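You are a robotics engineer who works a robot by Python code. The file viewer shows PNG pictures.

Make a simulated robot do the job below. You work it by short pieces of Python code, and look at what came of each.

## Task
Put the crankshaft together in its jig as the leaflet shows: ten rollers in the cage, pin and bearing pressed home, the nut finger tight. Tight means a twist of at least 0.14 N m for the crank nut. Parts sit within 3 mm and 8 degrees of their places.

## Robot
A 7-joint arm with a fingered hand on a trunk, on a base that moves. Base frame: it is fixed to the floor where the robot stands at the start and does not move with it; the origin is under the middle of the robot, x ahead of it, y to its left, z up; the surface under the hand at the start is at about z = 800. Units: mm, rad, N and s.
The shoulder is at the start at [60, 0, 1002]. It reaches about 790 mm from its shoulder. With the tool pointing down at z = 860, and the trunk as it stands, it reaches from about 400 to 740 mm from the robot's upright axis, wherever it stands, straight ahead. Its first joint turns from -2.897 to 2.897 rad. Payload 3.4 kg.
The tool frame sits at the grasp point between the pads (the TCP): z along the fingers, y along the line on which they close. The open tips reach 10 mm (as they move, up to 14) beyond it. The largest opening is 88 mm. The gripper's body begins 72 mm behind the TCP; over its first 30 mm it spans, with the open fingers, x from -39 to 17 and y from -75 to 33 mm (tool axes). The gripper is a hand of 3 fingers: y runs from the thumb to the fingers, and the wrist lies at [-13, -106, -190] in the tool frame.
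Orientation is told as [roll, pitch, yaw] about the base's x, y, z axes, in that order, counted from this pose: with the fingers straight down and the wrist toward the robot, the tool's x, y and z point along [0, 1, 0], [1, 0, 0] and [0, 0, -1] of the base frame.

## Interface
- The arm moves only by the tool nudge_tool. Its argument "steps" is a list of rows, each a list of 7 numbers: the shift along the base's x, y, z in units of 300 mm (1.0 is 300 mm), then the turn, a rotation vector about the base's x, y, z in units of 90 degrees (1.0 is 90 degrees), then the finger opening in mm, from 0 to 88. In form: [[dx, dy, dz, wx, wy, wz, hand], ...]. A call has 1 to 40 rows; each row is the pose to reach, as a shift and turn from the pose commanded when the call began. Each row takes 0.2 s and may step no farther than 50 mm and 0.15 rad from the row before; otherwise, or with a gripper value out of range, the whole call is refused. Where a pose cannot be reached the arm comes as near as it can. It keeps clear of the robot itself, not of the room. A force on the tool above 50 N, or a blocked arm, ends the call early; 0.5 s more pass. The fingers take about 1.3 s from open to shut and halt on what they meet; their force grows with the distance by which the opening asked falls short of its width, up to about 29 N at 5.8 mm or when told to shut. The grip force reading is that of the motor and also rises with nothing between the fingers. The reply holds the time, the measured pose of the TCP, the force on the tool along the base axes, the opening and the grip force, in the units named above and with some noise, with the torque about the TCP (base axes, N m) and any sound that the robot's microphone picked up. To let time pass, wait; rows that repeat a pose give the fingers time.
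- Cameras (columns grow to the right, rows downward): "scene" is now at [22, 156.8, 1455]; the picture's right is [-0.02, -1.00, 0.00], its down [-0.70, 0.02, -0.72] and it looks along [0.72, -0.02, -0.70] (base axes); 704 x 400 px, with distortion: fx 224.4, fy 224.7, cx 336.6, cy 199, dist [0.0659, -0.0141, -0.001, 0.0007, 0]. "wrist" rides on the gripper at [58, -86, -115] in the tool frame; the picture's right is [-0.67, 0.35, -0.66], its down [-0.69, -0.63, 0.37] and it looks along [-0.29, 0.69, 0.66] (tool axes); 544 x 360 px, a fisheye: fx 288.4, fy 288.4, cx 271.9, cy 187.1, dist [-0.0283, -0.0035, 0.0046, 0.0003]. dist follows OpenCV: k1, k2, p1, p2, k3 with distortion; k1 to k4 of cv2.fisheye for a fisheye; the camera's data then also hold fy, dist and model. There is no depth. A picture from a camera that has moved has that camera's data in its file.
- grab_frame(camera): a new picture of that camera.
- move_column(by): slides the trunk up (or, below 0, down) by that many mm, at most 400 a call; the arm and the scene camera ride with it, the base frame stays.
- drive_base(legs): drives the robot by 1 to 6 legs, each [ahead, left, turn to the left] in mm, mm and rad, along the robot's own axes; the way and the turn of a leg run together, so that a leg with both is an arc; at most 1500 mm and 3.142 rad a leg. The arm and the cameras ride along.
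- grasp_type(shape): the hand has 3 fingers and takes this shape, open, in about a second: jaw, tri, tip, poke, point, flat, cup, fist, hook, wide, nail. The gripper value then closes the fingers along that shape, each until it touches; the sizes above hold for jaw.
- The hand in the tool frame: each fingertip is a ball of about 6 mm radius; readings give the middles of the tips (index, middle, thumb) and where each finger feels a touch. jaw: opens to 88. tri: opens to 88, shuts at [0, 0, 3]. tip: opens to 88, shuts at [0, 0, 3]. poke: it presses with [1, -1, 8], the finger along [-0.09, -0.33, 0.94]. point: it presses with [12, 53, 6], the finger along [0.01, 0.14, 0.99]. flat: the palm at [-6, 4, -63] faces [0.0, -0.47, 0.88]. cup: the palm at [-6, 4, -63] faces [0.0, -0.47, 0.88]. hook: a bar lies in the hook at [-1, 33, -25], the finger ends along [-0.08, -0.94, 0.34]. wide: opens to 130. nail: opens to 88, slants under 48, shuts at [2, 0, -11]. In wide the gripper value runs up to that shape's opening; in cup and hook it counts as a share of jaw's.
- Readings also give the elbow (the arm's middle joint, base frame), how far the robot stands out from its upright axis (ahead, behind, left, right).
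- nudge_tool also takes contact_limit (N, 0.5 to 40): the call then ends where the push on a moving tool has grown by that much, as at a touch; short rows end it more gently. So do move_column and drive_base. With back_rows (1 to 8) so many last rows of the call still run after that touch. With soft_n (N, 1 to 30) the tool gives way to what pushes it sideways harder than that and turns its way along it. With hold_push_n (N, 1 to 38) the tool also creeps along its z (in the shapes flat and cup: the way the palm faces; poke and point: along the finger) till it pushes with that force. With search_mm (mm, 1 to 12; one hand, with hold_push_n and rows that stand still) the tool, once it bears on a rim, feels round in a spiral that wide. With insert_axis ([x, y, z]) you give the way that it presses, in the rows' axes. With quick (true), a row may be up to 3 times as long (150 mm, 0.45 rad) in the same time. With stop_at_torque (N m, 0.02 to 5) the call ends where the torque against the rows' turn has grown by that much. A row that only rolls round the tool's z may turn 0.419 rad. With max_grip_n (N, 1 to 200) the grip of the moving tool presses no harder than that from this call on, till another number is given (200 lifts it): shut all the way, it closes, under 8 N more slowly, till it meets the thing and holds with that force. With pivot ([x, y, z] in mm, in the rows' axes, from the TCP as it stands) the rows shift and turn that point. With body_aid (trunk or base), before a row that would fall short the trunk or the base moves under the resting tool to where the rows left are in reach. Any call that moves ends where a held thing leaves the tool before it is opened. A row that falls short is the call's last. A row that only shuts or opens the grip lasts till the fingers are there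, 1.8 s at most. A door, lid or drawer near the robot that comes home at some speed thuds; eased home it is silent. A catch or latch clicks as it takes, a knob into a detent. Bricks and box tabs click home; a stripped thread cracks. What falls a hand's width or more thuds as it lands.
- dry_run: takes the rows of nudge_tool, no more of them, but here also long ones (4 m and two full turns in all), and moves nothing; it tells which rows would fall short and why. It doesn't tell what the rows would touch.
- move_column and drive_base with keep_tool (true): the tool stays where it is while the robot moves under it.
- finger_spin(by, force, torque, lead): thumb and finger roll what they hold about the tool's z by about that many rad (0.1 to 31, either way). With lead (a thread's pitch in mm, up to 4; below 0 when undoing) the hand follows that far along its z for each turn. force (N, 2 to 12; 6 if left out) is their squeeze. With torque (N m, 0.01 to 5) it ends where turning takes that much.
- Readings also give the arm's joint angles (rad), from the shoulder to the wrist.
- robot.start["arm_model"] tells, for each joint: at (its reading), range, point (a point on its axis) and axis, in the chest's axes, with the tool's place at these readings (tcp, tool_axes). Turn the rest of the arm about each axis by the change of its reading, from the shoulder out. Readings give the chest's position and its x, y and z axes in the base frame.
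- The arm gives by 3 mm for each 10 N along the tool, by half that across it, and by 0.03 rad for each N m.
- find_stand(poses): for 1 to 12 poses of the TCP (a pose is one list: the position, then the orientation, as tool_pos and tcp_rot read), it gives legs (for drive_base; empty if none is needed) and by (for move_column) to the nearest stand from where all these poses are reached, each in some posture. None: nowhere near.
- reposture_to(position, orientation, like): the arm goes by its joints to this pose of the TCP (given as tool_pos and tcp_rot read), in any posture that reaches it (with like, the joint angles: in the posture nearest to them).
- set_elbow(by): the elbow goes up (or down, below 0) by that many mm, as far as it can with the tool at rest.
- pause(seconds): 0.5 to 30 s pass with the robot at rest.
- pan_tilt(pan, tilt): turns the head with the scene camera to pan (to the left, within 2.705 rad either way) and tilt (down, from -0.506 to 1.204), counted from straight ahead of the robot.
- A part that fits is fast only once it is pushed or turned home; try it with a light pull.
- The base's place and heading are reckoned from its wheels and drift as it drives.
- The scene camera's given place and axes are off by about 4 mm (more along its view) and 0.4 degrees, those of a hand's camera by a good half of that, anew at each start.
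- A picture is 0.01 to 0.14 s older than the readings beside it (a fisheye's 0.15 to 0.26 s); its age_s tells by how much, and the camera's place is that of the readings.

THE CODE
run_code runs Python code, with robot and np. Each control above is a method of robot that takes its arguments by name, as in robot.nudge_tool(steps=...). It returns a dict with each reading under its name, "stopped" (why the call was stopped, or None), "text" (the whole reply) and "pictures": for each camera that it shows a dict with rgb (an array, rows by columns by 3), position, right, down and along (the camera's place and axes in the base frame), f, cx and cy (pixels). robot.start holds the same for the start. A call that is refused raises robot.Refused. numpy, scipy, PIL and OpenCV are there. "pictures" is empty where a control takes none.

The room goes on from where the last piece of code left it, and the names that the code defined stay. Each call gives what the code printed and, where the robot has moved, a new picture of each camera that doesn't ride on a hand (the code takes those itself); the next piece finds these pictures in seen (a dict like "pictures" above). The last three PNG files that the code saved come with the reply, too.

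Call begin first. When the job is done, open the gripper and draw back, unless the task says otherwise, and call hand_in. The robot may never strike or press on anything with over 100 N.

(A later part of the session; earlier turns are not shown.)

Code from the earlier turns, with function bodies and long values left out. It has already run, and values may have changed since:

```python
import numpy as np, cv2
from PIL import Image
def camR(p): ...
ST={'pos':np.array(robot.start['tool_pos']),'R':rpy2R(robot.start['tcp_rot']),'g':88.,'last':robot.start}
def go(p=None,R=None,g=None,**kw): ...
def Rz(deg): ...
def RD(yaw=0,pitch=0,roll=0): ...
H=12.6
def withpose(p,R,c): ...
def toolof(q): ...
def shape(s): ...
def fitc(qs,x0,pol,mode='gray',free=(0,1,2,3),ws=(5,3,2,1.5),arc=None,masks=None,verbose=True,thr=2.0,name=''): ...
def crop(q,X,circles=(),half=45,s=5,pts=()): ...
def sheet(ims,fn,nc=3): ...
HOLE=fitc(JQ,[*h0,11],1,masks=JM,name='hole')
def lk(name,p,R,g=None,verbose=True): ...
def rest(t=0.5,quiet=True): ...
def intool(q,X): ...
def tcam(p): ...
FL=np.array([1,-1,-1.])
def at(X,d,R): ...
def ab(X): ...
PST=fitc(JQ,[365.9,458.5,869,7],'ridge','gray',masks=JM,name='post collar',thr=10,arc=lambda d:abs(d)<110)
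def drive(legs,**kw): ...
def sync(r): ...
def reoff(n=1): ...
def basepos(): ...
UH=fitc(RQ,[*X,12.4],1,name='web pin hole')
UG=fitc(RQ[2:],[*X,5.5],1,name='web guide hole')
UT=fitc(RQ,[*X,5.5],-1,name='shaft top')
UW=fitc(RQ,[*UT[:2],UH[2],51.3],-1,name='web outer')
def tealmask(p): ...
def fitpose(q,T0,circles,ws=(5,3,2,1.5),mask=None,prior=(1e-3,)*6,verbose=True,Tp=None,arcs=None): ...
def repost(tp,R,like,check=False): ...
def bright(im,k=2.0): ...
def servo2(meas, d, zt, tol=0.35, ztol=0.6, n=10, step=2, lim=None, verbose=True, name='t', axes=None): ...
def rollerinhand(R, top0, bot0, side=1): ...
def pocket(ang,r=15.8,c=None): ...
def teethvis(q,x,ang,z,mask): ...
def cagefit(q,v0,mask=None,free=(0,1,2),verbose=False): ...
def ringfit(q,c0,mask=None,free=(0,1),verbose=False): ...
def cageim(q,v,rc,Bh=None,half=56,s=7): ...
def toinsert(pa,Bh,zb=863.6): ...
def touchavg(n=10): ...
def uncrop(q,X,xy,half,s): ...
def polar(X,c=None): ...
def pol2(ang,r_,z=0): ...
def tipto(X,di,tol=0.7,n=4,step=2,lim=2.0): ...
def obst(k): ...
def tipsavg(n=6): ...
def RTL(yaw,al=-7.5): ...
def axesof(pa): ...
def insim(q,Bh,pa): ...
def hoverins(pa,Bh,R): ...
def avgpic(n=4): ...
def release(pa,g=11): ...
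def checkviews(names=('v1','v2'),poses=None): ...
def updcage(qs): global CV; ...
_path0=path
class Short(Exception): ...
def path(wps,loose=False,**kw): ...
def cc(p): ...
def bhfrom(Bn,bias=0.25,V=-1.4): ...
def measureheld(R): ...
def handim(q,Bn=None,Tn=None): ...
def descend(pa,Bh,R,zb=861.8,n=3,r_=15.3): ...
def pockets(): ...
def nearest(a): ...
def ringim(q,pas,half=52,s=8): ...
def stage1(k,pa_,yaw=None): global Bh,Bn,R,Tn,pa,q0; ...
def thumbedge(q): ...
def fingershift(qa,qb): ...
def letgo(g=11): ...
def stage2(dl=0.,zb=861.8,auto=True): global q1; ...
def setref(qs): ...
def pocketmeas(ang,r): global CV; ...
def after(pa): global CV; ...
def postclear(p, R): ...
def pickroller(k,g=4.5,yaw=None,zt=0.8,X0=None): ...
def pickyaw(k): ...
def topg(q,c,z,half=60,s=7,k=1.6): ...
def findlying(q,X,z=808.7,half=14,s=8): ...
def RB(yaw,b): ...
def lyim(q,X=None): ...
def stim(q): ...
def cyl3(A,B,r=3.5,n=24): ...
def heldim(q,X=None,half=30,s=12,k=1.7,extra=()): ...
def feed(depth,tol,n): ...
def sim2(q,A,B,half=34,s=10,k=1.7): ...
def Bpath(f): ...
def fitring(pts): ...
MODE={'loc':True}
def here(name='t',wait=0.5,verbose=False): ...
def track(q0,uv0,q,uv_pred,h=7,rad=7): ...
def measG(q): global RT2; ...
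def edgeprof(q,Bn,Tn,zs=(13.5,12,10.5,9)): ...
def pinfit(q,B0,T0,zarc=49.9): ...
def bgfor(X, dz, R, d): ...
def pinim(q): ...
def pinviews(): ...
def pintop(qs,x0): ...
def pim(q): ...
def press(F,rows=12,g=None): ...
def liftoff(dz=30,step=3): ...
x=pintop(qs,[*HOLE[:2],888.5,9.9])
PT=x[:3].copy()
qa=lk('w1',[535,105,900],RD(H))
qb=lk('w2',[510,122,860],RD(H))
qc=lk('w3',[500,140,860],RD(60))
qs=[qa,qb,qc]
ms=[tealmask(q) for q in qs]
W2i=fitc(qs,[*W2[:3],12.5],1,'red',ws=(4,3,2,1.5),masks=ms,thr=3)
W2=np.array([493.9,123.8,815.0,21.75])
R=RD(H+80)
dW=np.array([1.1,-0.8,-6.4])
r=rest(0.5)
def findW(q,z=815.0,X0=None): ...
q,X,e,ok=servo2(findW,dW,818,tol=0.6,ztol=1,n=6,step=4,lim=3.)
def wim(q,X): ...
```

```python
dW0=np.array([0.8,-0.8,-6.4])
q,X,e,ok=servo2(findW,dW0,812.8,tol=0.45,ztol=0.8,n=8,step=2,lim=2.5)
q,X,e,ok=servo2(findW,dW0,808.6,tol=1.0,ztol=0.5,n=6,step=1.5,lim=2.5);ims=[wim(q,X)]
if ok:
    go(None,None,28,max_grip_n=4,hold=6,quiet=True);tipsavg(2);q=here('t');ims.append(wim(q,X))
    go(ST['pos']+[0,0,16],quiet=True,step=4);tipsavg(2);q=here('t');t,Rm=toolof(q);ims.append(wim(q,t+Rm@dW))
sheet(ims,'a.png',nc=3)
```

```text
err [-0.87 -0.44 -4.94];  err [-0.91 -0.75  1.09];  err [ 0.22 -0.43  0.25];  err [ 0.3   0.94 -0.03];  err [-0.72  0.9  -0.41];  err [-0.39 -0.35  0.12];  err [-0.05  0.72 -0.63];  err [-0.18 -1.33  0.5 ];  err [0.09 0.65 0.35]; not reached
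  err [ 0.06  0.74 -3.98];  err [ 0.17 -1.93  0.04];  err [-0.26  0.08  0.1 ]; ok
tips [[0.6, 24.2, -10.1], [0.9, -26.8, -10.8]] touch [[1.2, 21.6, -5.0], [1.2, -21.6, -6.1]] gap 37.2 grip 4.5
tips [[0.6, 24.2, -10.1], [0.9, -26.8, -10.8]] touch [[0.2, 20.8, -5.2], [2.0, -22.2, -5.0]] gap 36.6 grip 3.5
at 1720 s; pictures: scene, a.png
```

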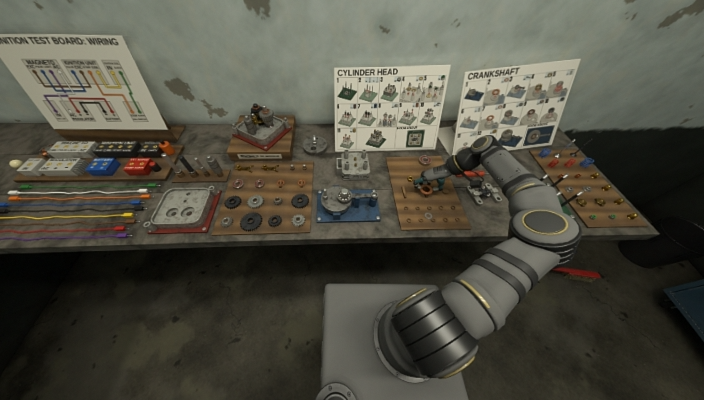

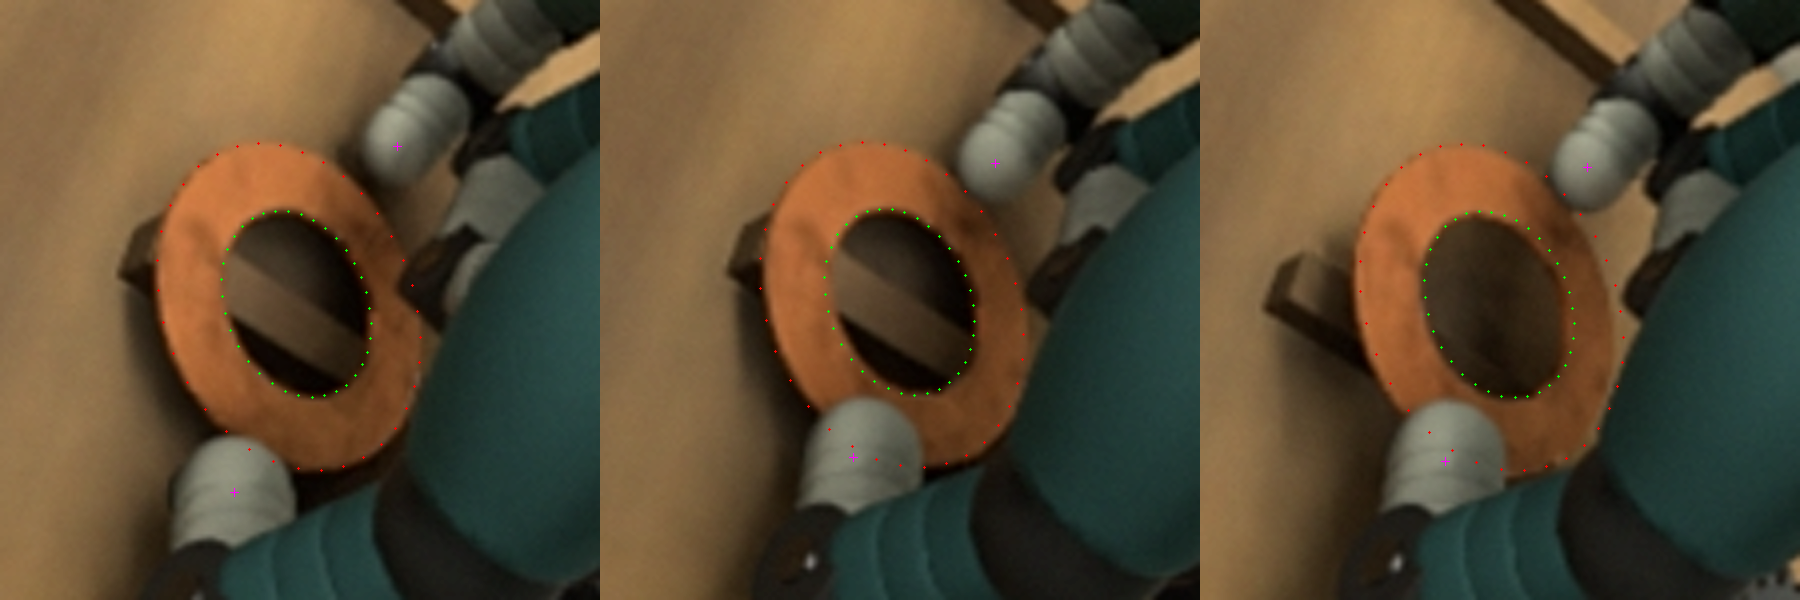

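```python
def washerinhand(q,c0,ro=21.75,ri=12.35,mode='red',pol=-1):
    T,o=fitpose(tcam(q),(np.eye(3),np.array(c0)*FL),[(0,0,0,ro,pol,mode,3),(0,0,0,ri,-pol,mode,3)],mask=tealmask(q),ws=(4,2.5,1.5),prior=(0.02,0.02,0.3,0.05,0.05,20))
    return T[1]*FL,T[0][:,2]*FL
c,n_=washerinhand(q,dW)
R=RD(H)
path([(np.r_[ST['pos'][:2],925],None,None),(np.array([440,250,930]),RD(H+30),None),(at([*PT[:2],915],c,R),R,None)],quiet=True,step=15,astep=0.07)
q=here('t');c,n_=washerinhand(q,c);t,Rm=toolof(q);print(c,n_,ST['last']['joint angles'],ST['last'].get('touch'))
sheet([wim(q,t+Rm@c)],'a.png',nc=1)
```

```text
pose t [1.192 0.974 5.358] rot deg [-0.041 -0.609 -0.   ] [45, 67] 0.23
pose t [1.403 1.01  6.292] rot deg [ 1.138 -2.143  0.   ] [61, 68] 0.19
[ 1.403 -1.01  -6.292] [-0.037  0.02  -0.999] [0.178, 0.134, 0.578, 2.206, -0.969, 0.36, 1.208] [[0.8, 22.0, -4.7], None, [0.6, -20.8, -6.4]]
at 1727 s; pictures: scene, a.png
```

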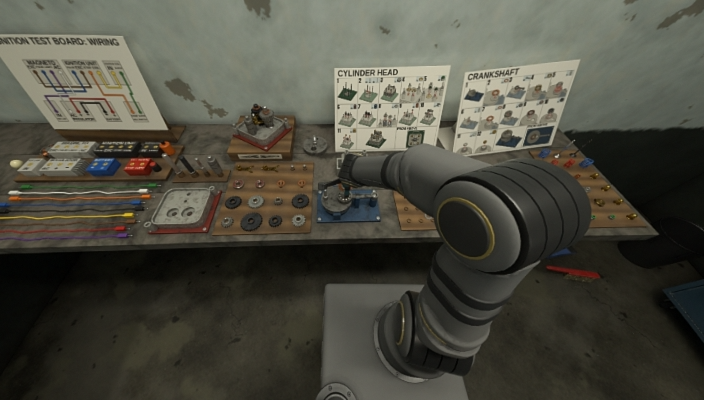

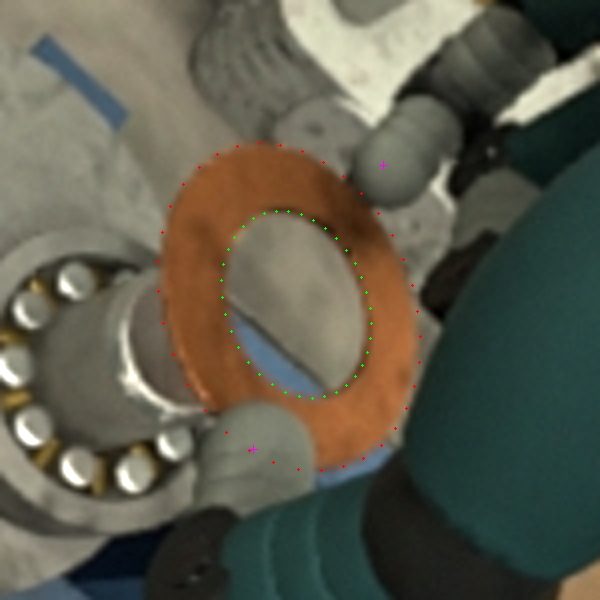

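```python
cW=np.array([1.3,-1.0,-6.0]);PT=np.array([380.35,397.75,888.8])
q,X,e,ok=servo2(lambda q:PT,cW,892.3-6.0,tol=0.4,ztol=0.7,n=10,step=4,lim=2.5)
def wpim(q):
    t,Rm=toolof(q);P=t+Rm@cW;return bright(crop(q,P,[[*P,21.75],[*P,12.35],[*PT,9.9]],half=60,s=5),1.6)
ims=[wpim(q)]
if ok:
    for zt in(884.5,878):
        q,X,e,ok=servo2(lambda q:PT,cW,zt-6.0,tol=1.2,ztol=1.2,n=1,step=1.5,lim=2.5);ims.append(wpim(q));print(ST['last'].get('touch'),ST['last']['mean force'])
        if abs(e[2])>1.5 or not ST['last'].get('touch'):break
sheet(ims,'a.png',nc=len(ims))
```

```text
err [ -0.14   0.54 -23.53];  err [-0.42  1.18  0.11];  err [-0.67 -0.16 -0.23];  err [-0.76 -0.18 -0.05];  err [0.83 0.01 0.85];  err [ 0.69  0.08 -0.42];  err [ 0.17 -0.63 -0.4 ];  err [0.66 0.11 0.31];  err [-0.74  0.42  0.06];  err [-0.22 -0.05  0.3 ]; ok
  err [-0.28 -0.04 -7.43];  err [ 0.66  0.39 -0.93]; ok
[[0.6, 22.4, -4.8], None, [1.6, -20.8, -6.2]] [-0.13, -0.1, -0.28]
  err [ 0.66  0.37 -7.44];  err [-0.05 -0.09  0.25]; ok
[[1.0, 22.1, -4.7], None, [1.2, -20.8, -6.2]] [-0.02, -0.15, -0.61]
at 1743 s; pictures: scene, a.png
```

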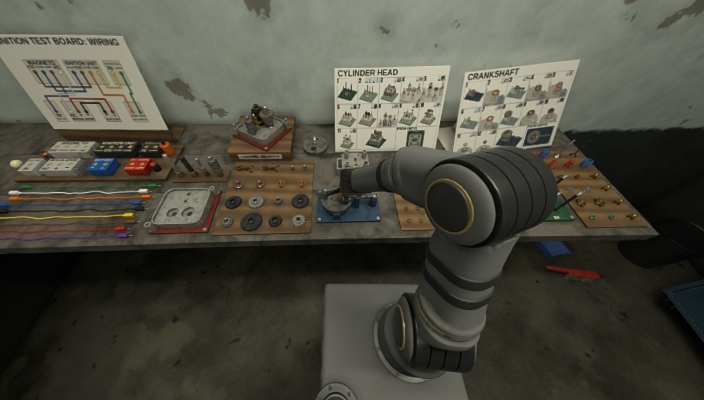

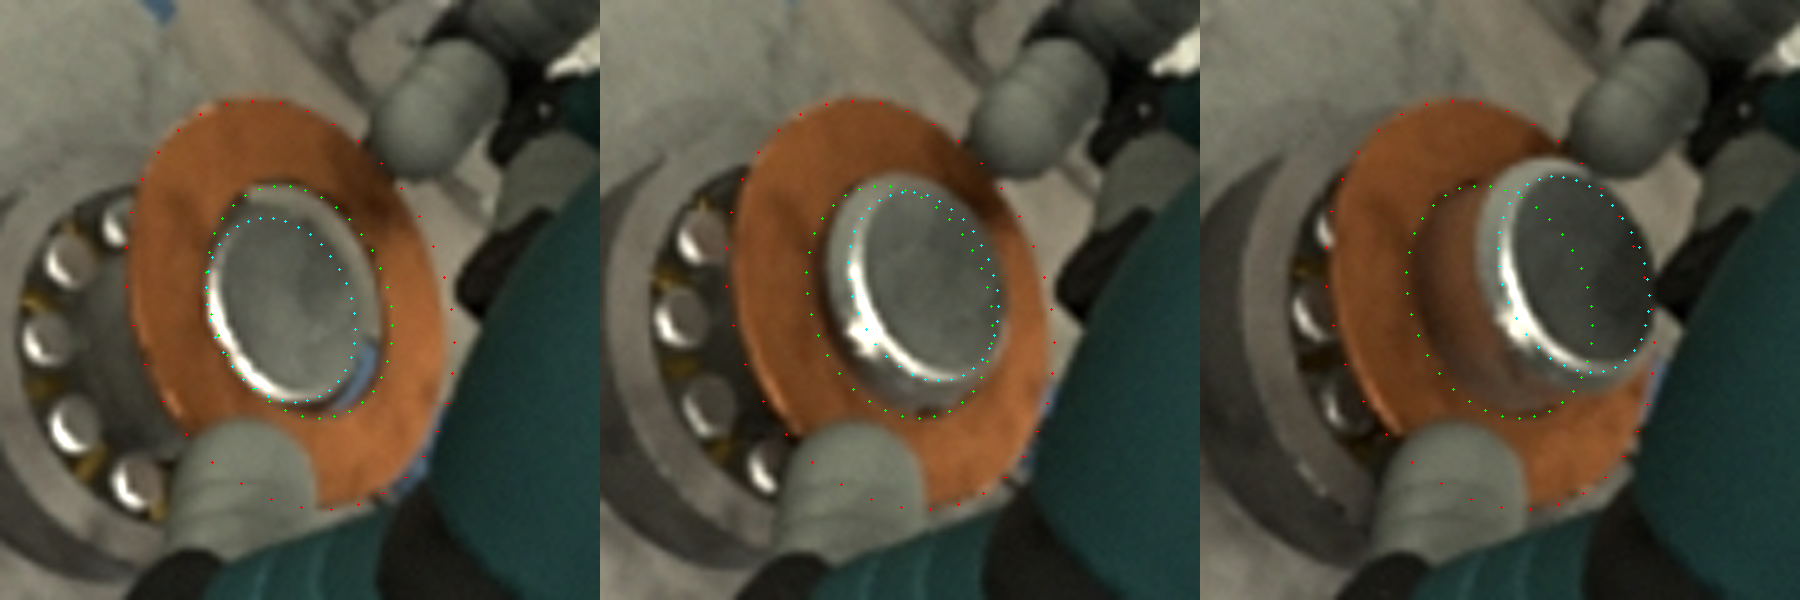

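```python
q,X,e,ok=servo2(lambda q:PT,cW,871.2-6.0,tol=1.5,ztol=1.0,n=1,step=1.5,lim=2.5);print(ST['last'].get('touch'),ST['last']['mean force'])
r=go(None,None,50,hold=3,quiet=True);print(r.get('heard'))
z0=ST['pos'][2]
for i in range(3):
    r=go(np.r_[ST['pos'][:2],z0+50],step=6,quiet=True)
    if not r['stopped']:break
qs=pinviews();ms=[tealmask(q) for q in qs]
x=fitc(qs,[*PT[:2],868.9,21.75],-1,'red',ws=(4,3,2,1.5),masks=ms,thr=3)
for q in qs:T,o=fitpose(q,(np.eye(3),x[:3]),[(0,0,0,21.75,-1,'red',3)],mask=tealmask(q),ws=(2.5,1.5),prior=(0.05,0.05,1,0.02,0.02,20))
sheet([bright(crop(q,[*HOLE[:2],875],[x],half=56,s=5),1.6) for q in qs],'a.png',nc=3)
```

```text
err [-0.14 -0.05 -6.62];stopped=stopped in row 5: the force on the tool changed by as much as was asked; the commanded pose now lies on the row's line, as far along as the tool got | clock=1745.5 | tool_pos=[381.7, 399.4, 865.8] | tcp_rot=[-0.008, 0.004, 0.218] | ft_force=[1.1, -2.3, 1.8] | ft_torque=[-0.02, -0.01, -0.04] | finger_gap=37.2 | grip_force=2.5 {'touch': [[0.9, 22.0, -5.5], [-6.7, 5.0, -23.1], [1.3, -22.1, -6.1]], "joints allow a turn about the tool's z of": [3.142, -0.175], 'stopped in row 5': "the force on the tool changed by as much as was asked; the commanded pose now lies on the row's line, as far along as the tool got"}
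 stopped [-0.132 -0.453 -1.3  ]
[[0.7, 22.9, -5.2], [-7.0, 5.2, -22.9], [2.5, -21.5, -5.1]] [1.45, -1.45, 1.79]
None
loc 590 [-0.195 -0.609  0.053  0.203 -0.837 -0.242] 0.14
loc 643 [0.528 0.184 0.762 0.91  0.495 0.199] 0.13
loc 192 [ 0.488 -1.377  0.708  0.414 -0.046 -0.791] 0.19
 [380.259 398.091 868.94   21.723] n 195 med 0.12
pose t [380.343 398.072 868.789] rot deg [-0.022 -0.572 -0.   ] [59] 0.06
pose t [380.319 398.025 868.832] rot deg [ 0.53   0.178 -0.   ] [72] 0.02
pose t [380.406 398.178 868.649] rot deg [ 0.395 -0.336 -0.   ] [63] 0.1
at 1756 s; pictures: scene, a.png
```

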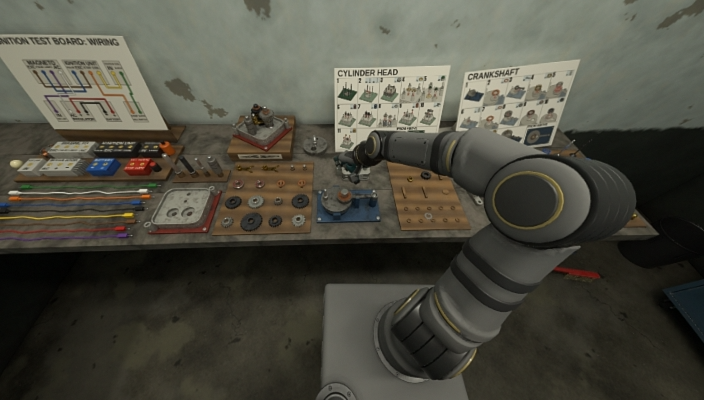

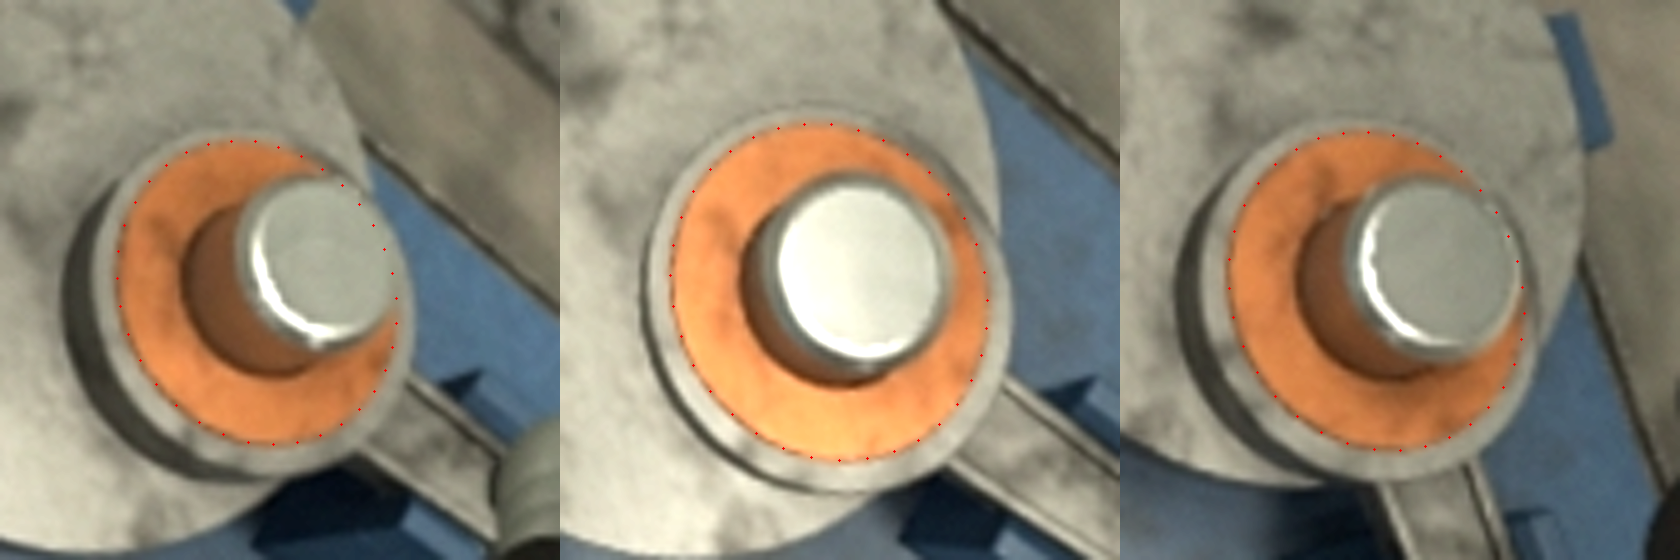

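```python
go([420,300,1060],RD(H),quiet=True,step=30)
repost([470,260,1060],RD(H),[0.1,0.1,0.1,1.8,0.0,0.7,0.0])
shape('tri');go(None,None,44,quiet=True)
b=basepos();print(b)
drive([[0,383-b[1],np.radians(H-b[2])]]);b=basepos()
drive([[126-b[0],383-b[1],0]])
print(ST['pos'],ab(ST['pos']))
```

```text
q1 [ 0.157  0.026  0.055  1.783  0.104  0.692 -0.17 ] 0.01 zmin 1011.7766334518795 a max 516.1045946796488
stopped=None | clock=1761.5 | tool_pos=[471.1, 262.5, 1059.7] | tcp_rot=[-0.006, -0.002, 0.22] | ft_force=[0.6, 0.8, 0.5] | ft_torque=[0.0, -0.03, -0.04] | finger_gap=49.7 | grip_force=0.0 
[0.581, 0.03, 0.489, 1.787, 0.079, 0.684, -0.155]
[  0.496 180.216  12.04 ]
stopped=None | clock=1765.5 | tool_pos=[427.4, 460.6, 1059.2] | tcp_rot=[-0.001, -0.002, 0.231] | ft_force=[-0.2, -0.3, 0.7] | ft_torque=[0.04, 0.0, 0.03] | finger_gap=43.4 | grip_force=0.0 
base a,b,h [  1.975 377.728  12.442]
stopped=None | clock=1767.0 | tool_pos=[547.4, 494.1, 1060.2] | tcp_rot=[-0.003, -0.003, 0.232] | ft_force=[0.0, -0.1, 0.1] | ft_torque=[0.03, 0.01, 0.0] | finger_gap=43.4 | grip_force=0.0 
base a,b,h [131.918 381.642  12.384]
[ 547.657  491.498 1060.2  ] [ 641.684  360.193 1060.2  ]
at 1767 s; pictures: scene
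```

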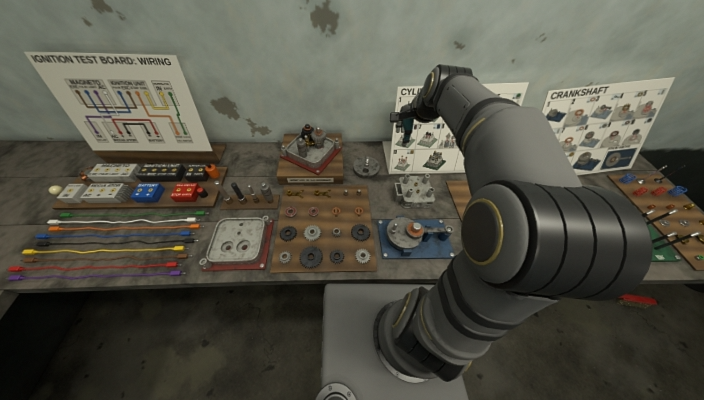

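```python
go([560,500,980],RD(H),quiet=True,step=25);q=reoff();print(basepos())
qa=lk('u1',[660,555,930],RD(H));qb=lk('u2',[665,545,925],RD(-30));qc=lk('u3',[652,572,900],RD(-50))
print(ST['last']['joint angles'],UW,UH,UG,UT)
sheet([bright(crop(q,[*UW[:2],830],[[*UW[:2],819.6,51.5],[*UH[:2],819.6,12.35],[*UG[:2],819.6,5.4],[*UW[:2],863.2,5]],half=100,s=3),1.4) for q in(qa,qb,qc)],'a.png',nc=3)
```

```text
loc 196 [-2.365 -0.341  1.247  0.161 -2.063 -0.867] 0.23
loc 231 [-0.258 -0.241 -0.185 -0.082  0.116 -0.056] 0.21
OFF yaw mrad -0.8 shift at tool [ 0.46  -4.769 -0.77 ]
[131.518 378.976  12.445]
loc 175 [-1.052 -1.003  1.565 -0.2   -0.554  0.07 ] 0.2
loc 63 [-2.732  0.258  0.388 -1.022 -1.031 -0.014] 0.21
loc 25 [-0.092 -0.147  2.559 -1.168 -1.014  0.002] 0.25
[-0.372, 0.925, -0.262, 1.019, -0.471, 1.089, 1.517] [652.815 576.775 819.407  51.613] [625.97  575.567 819.574  12.347] [688.284 578.764 820.251   5.403] [652.643 577.053 863.239   4.816]
at 1775 s; pictures: scene, a.png
```

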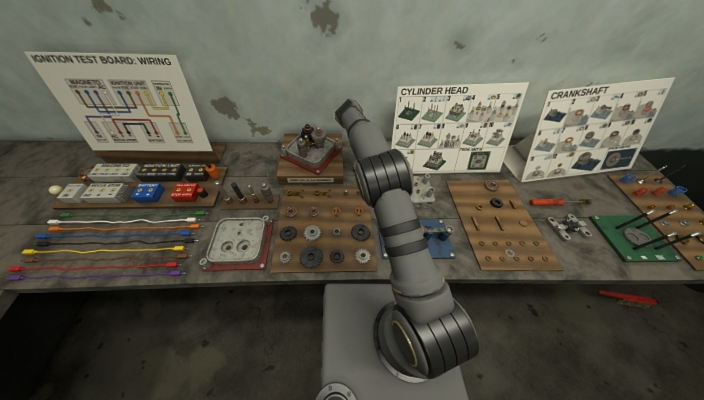

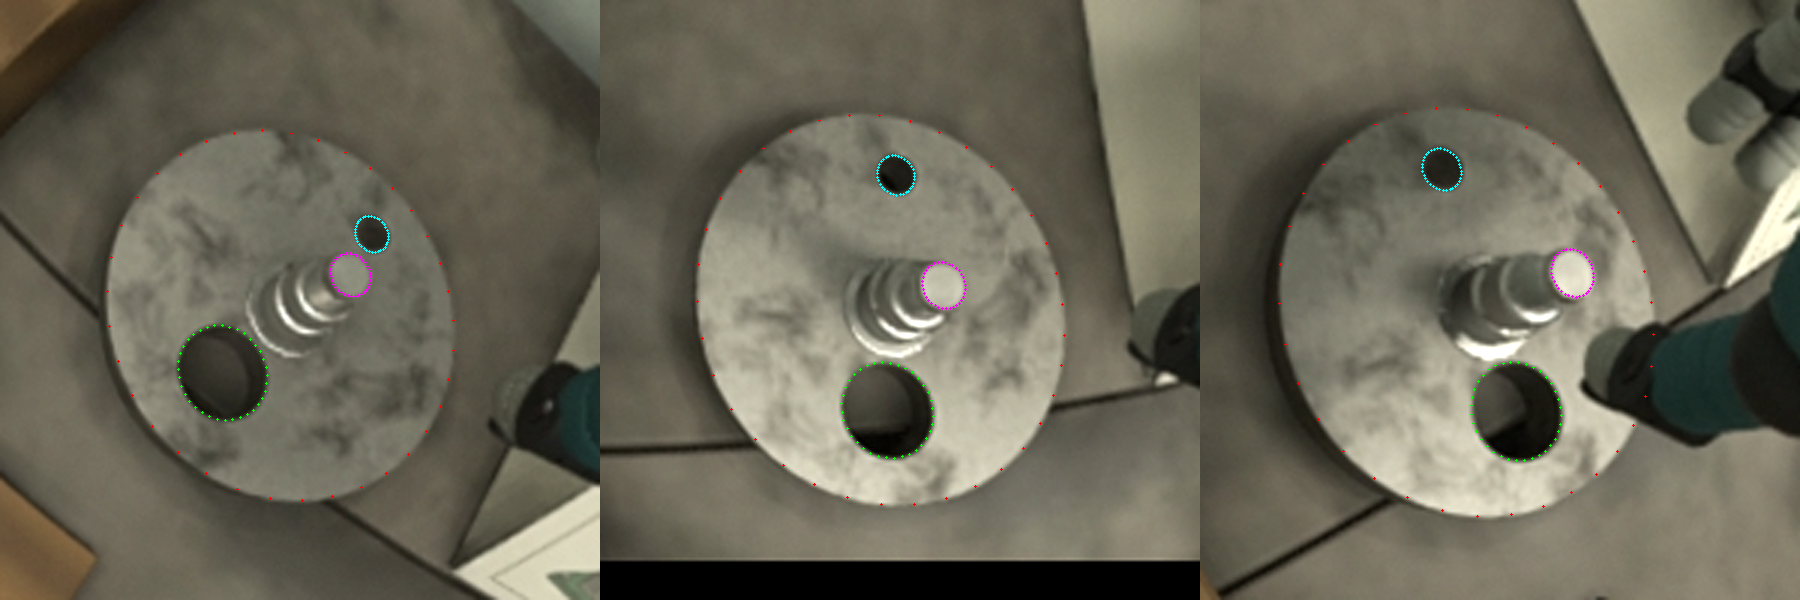

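```python
qd=lk('u4',[640,560,880],RD(-50))
cs=[[*UW[:2],822,12.5],[*UW[:2],836,10],[*UW[:2],848,8.5],[*UW[:2],863.2,5]]
sheet([bright(crop(q,[*UW[:2],840],cs,half=48,s=9),1.4) for q in(qc,qd)],'a.png',nc=2)
```

```text
loc 23 [ 0.642 -4.495  3.639 -1.798 -0.819  0.087] 0.21
at 1776 s; pictures: scene, a.png
```

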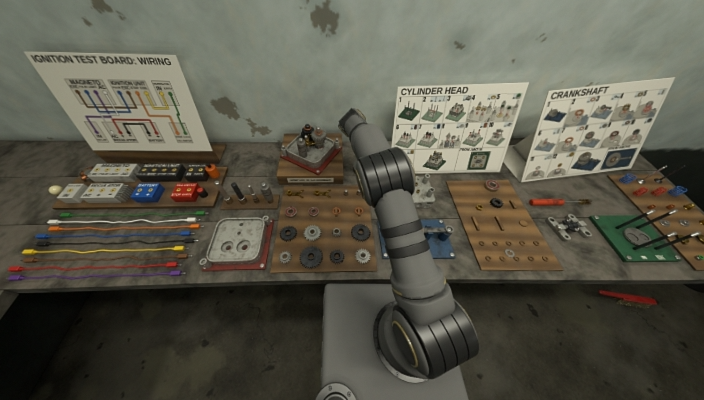

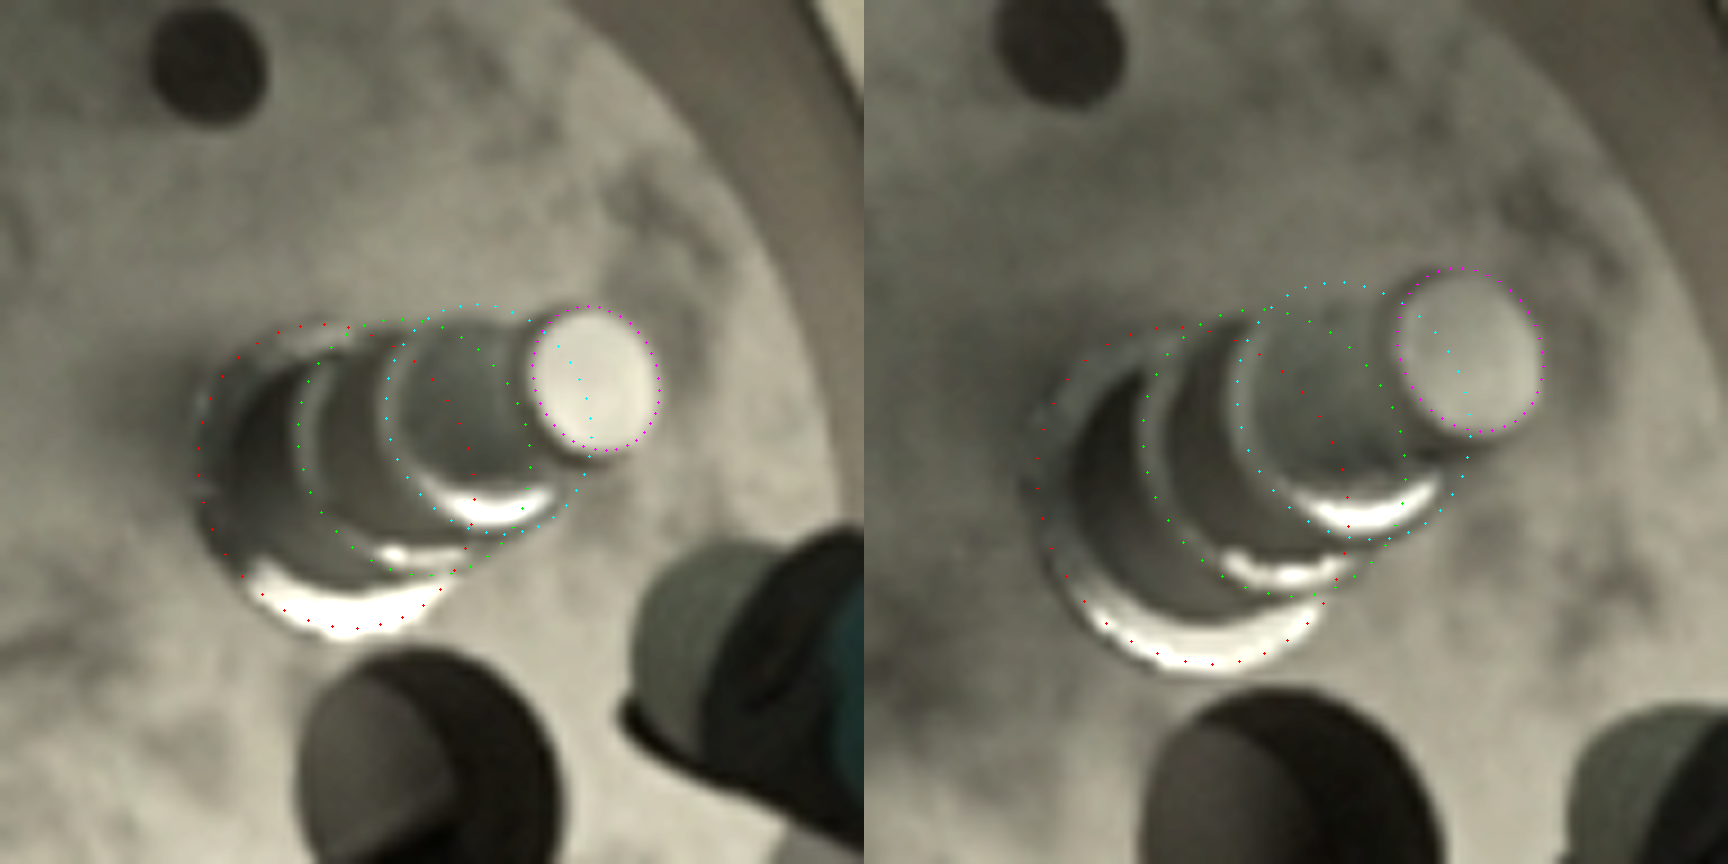

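```python
aw=np.degrees(np.arctan2(*(UH[:2]-UG[:2])[[1,0]]));print('hole line',aw,np.linalg.norm(UH[:2]-UW[:2]),np.linalg.norm(UG[:2]-UW[:2]),'jig',np.degrees(np.arctan2(*(PT[:2]-PST[:2])[[1,0]])),np.linalg.norm(PT[:2]-PST[:2]))
# web frame: origin at the middle of its top face, x toward the pin hole
WC=[(0,0,0,51.5,-1,'gray',3,lambda d:True),(26.9,0,0,12.35,1,'gray',4),(-35.5,0,0,5.4,1,'gray',4),(0,0,43.6,4.9,-1,'gray',4)]
WC[0]=(0,0,0,51.5,-1,'gray',3)
def webfit(q,T0,prior=(.02,.02,20,20,20,.02),use=(1,2,3),ws=(4,2.5,1.5),verbose=False,mask=None):
    T,o=fitpose(q,T0,[WC[i] for i in use],mask=tealmask(q) if mask is None else mask,ws=ws,prior=prior,verbose=verbose);return T
def webim(q,T,half=110,s=4,k=1.5):
    o=withpose(q,T[0].T@camR(q),T[0].T@(q['position']-T[1]));return bright(crop(o,[0,0,5],[c[:4] for c in WC],half=half,s=s),k)
TW=(Rz(aw),np.array([652.8,576.9,819.6]));R=RD(-50);dS=np.array([-0.3,0.5,0.])
MODE['loc']=False
def measW(q):
    global TW
    T=webfit(q,TW);TW=(T[0],np.r_[T[1][:2],819.6]);return T[1]
go(at([*UW[:2],875],dS,R),R,40,quiet=True,step=10)
q,X,e,ok=servo2(measW,dS,860,tol=1.0,ztol=1.5,n=4,step=4,lim=3.)
q,X,e,ok=servo2(measW,dS,845,tol=0.6,ztol=0.8,n=8,step=3,lim=3.)
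sheet([webim(q,TW)],'a.png',nc=1);print(TW[1],ST['last']['fingertips'])
```

```text
hole line -177.06288883750656 26.872317389981244 35.52417762799032 jig -76.59714568657573 62.60319959933413
  err [  0.19   1.66 -13.59];  err [-0.33 -0.88 -0.5 ]; ok
  err [ -0.36  -0.6  -15.2 ];  err [ 0.05  0.73 -0.05];  err [-0.01  0.23 -0.18]; ok
[653.697 578.493 819.6  ] [[7.1, 26.4, 3.9], [-7.3, 26.2, 4.3], [0.9, -26.6, 2.5]]
at 1783 s; pictures: scene, a.png
```

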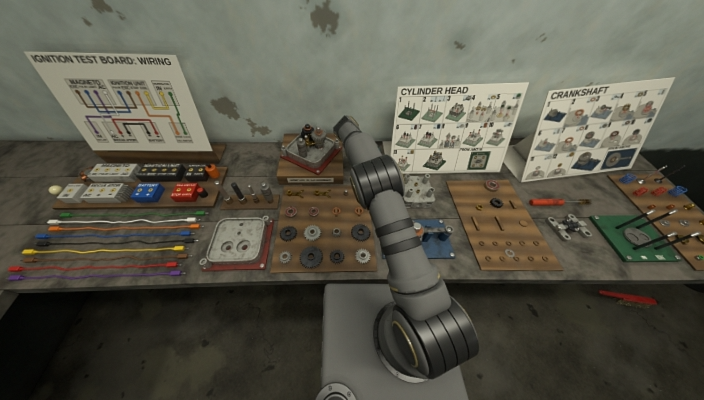

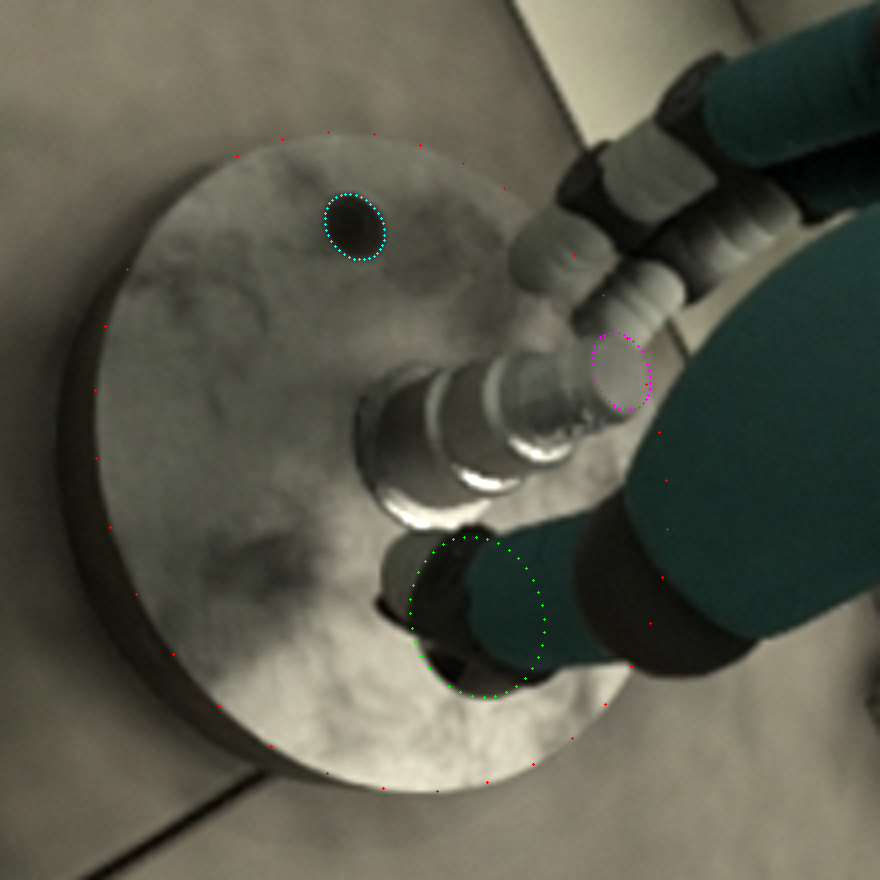

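```python
import inspect
q=here('t')
from PIL import Image
print({k:(v if k!='rgb' else v.shape) for k,v in q.items()})
im=Image.fromarray(q['rgb']).resize((1088,720),Image.LANCZOS); im.save('a.png')
s=robot.grab_frame(camera='scene')['pictures']['scene']
Image.fromarray(s['rgb']).resize((1408,800),Image.LANCZOS).save('b.png')
```

```text
{'position': array([641.778, 680.937, 959.423]), 'right': array([-0.29 , -0.695,  0.658]), 'down': array([-0.929,  0.04 , -0.367]), 'along': array([ 0.228, -0.718, -0.658]), 'f': 288.4, 'cx': 271.9, 'cy': 187.1, 'fy': 288.4, 'dist': array([-0.028, -0.004,  0.005,  0.   ]), 'model': 'fisheye', 'age_s': 0.211, 'rgb': (360, 544, 3), 'tool_pos': array([652.8, 583.5, 845.8]), 'tool_R': array([[ 0.764,  0.645, -0.002],
       [ 0.645, -0.764, -0.001],
       [-0.002, -0.001, -1.   ]]), 'nloc': 0}
at 1783 s; pictures: scene, a.png, b.png
```

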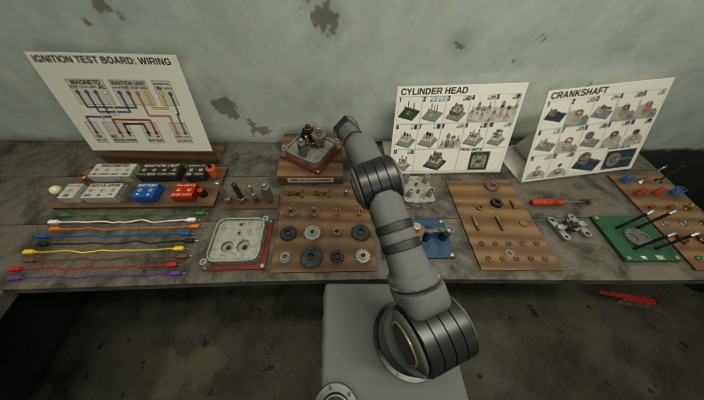

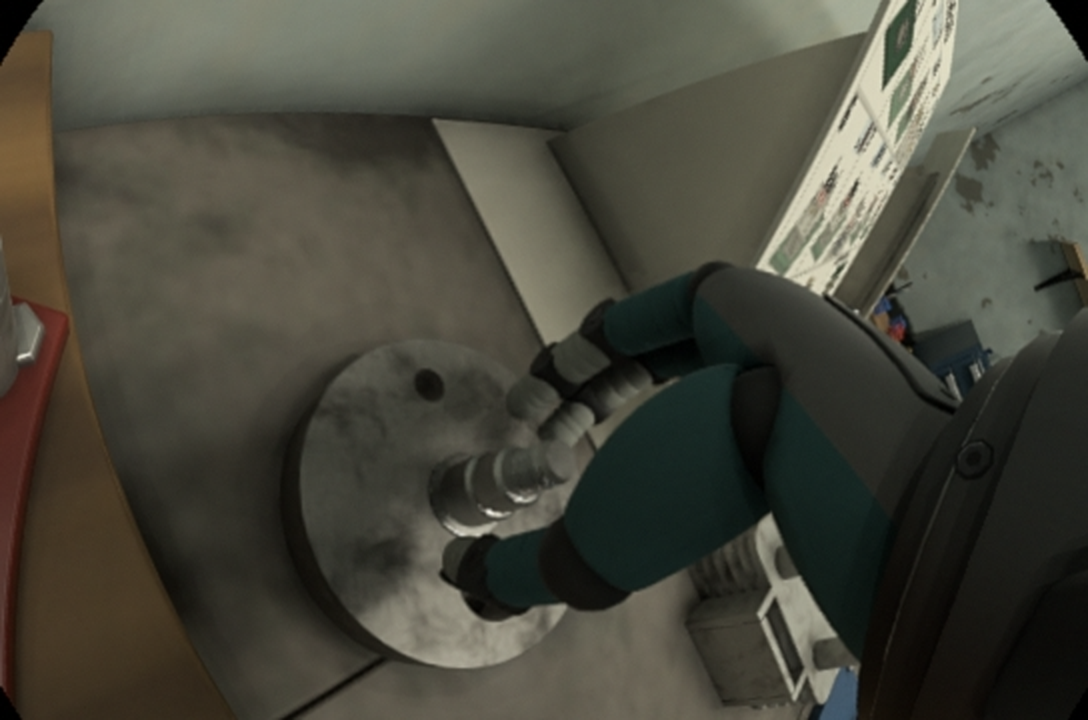

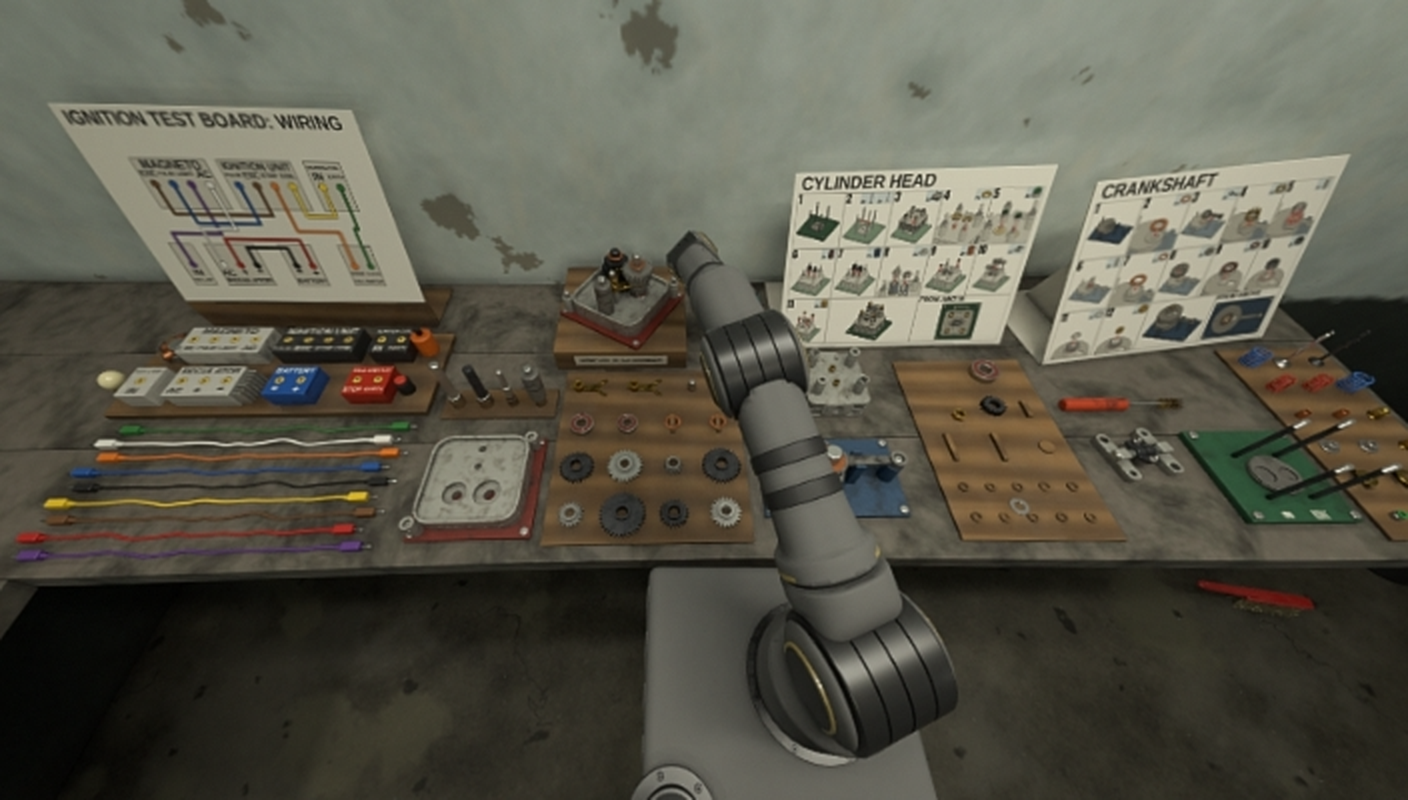

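```python
r=go(None,None,16,max_grip_n=200,hold=1,quiet=True)
r=rest(0.5);print(r['mean force'],r['finger_gap'],r['grip_force'],r['fingertips'],r.get('touch'))
r=go(None,None,0,hold=2,quiet=True)
r=rest(0.5);print(r['mean force'],r['finger_gap'],r['grip_force'],r['fingertips'],r.get('touch'))
q=here('t');T1=webfit(q,TW,verbose=True)
sheet([webim(q,T1)],'a.png',1)
```

```text
[0.55, -0.69, 0.05] 13.9 0.9 [[7.7, 11.3, 2.3], [-6.8, 11.8, 2.1], [-0.7, -13.0, 1.5]] [[4.3, 8.1, 2.6], [-4.9, 7.8, 3.1], [0.0, -8.2, 1.5]]
[2.24, 4.2, 0.92] 8.1 29.2 [[7.3, 3.9, 1.7], [-6.2, 13.8, 4.4], [-1.7, -10.0, 1.1]] [[4.1, 3.5, 3.2], [-5.4, 11.2, 4.5], [-1.2, -5.6, 1.3]]
pose t [652.404 576.196 819.603] rot deg [   0.03    -0.027 -177.147] [72, 72, 42] 0.2
at 1788 s; pictures: scene, a.png
```

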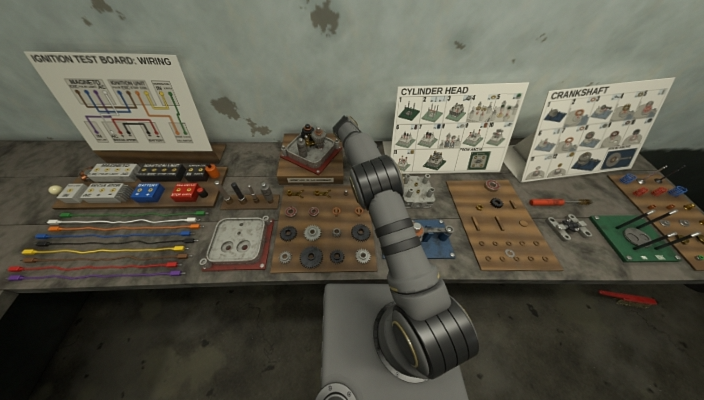

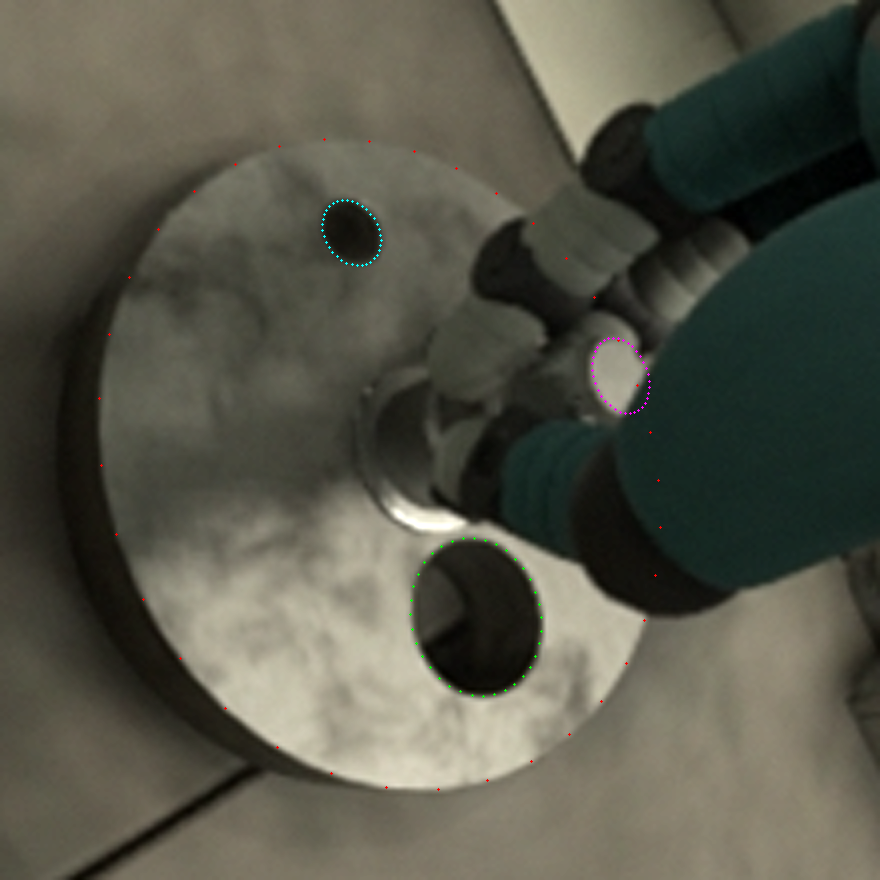

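```python
print('in tool',intool(q,T1[1]))
r=go(ST['pos']+[0,0,11],step=2,quiet=True)
r=rest(1.0);print(r['mean force'],r['ft_torque'],r['finger_gap'],r['grip_force'],r['fingertips'],r.get('touch'))
q=here('t');t,Rm=toolof(q);print(t)
T2_=webfit(q,(T1[0],T1[1]+[0,0,7]),prior=(.02,.02,.02,.02,.02,.02),ws=(7,5,4,2.5,1.5),verbose=True)
print('in tool',intool(q,T2_[1]))
sheet([webim(q,T2_)],'a.png',1)
```

```text
in tool [-3.913  2.149 25.793]
stopped=stopped in row 4: the held thing left the tool; the commanded pose is now the measured one | clock=1788.7 | tool_pos=[654.7, 581.2, 849.1] | tcp_rot=[-0.002, -0.001, -0.871] | ft_force=[3.0, -2.5, 0.6] | ft_torque=[0.05, 0.06, -0.01] | finger_gap=0.5 | grip_force=28.5 {"joints allow a turn about the tool's z of": [0.349, -2.443], 'stopped in row 4': 'the held thing left the tool; the commanded pose is now the measured one'}
[3.16, -2.2, 1.24] [-0.01, 0.01, 0.02] 0.0 28.8 [[6.9, 0.2, 1.6], [-8.6, -4.5, -3.4], [0.4, 8.8, -4.6]] [None, [-5.7, -2.2, -2.8], None]
[654.943 575.551 850.186]
pose t [654.516 584.53  836.456] rot deg [  -9.33    -8.86  -179.061] [11, 14, 5] 0.2
in tool [ 5.477 -7.171 13.708]
at 1790 s; pictures: scene, a.png
```

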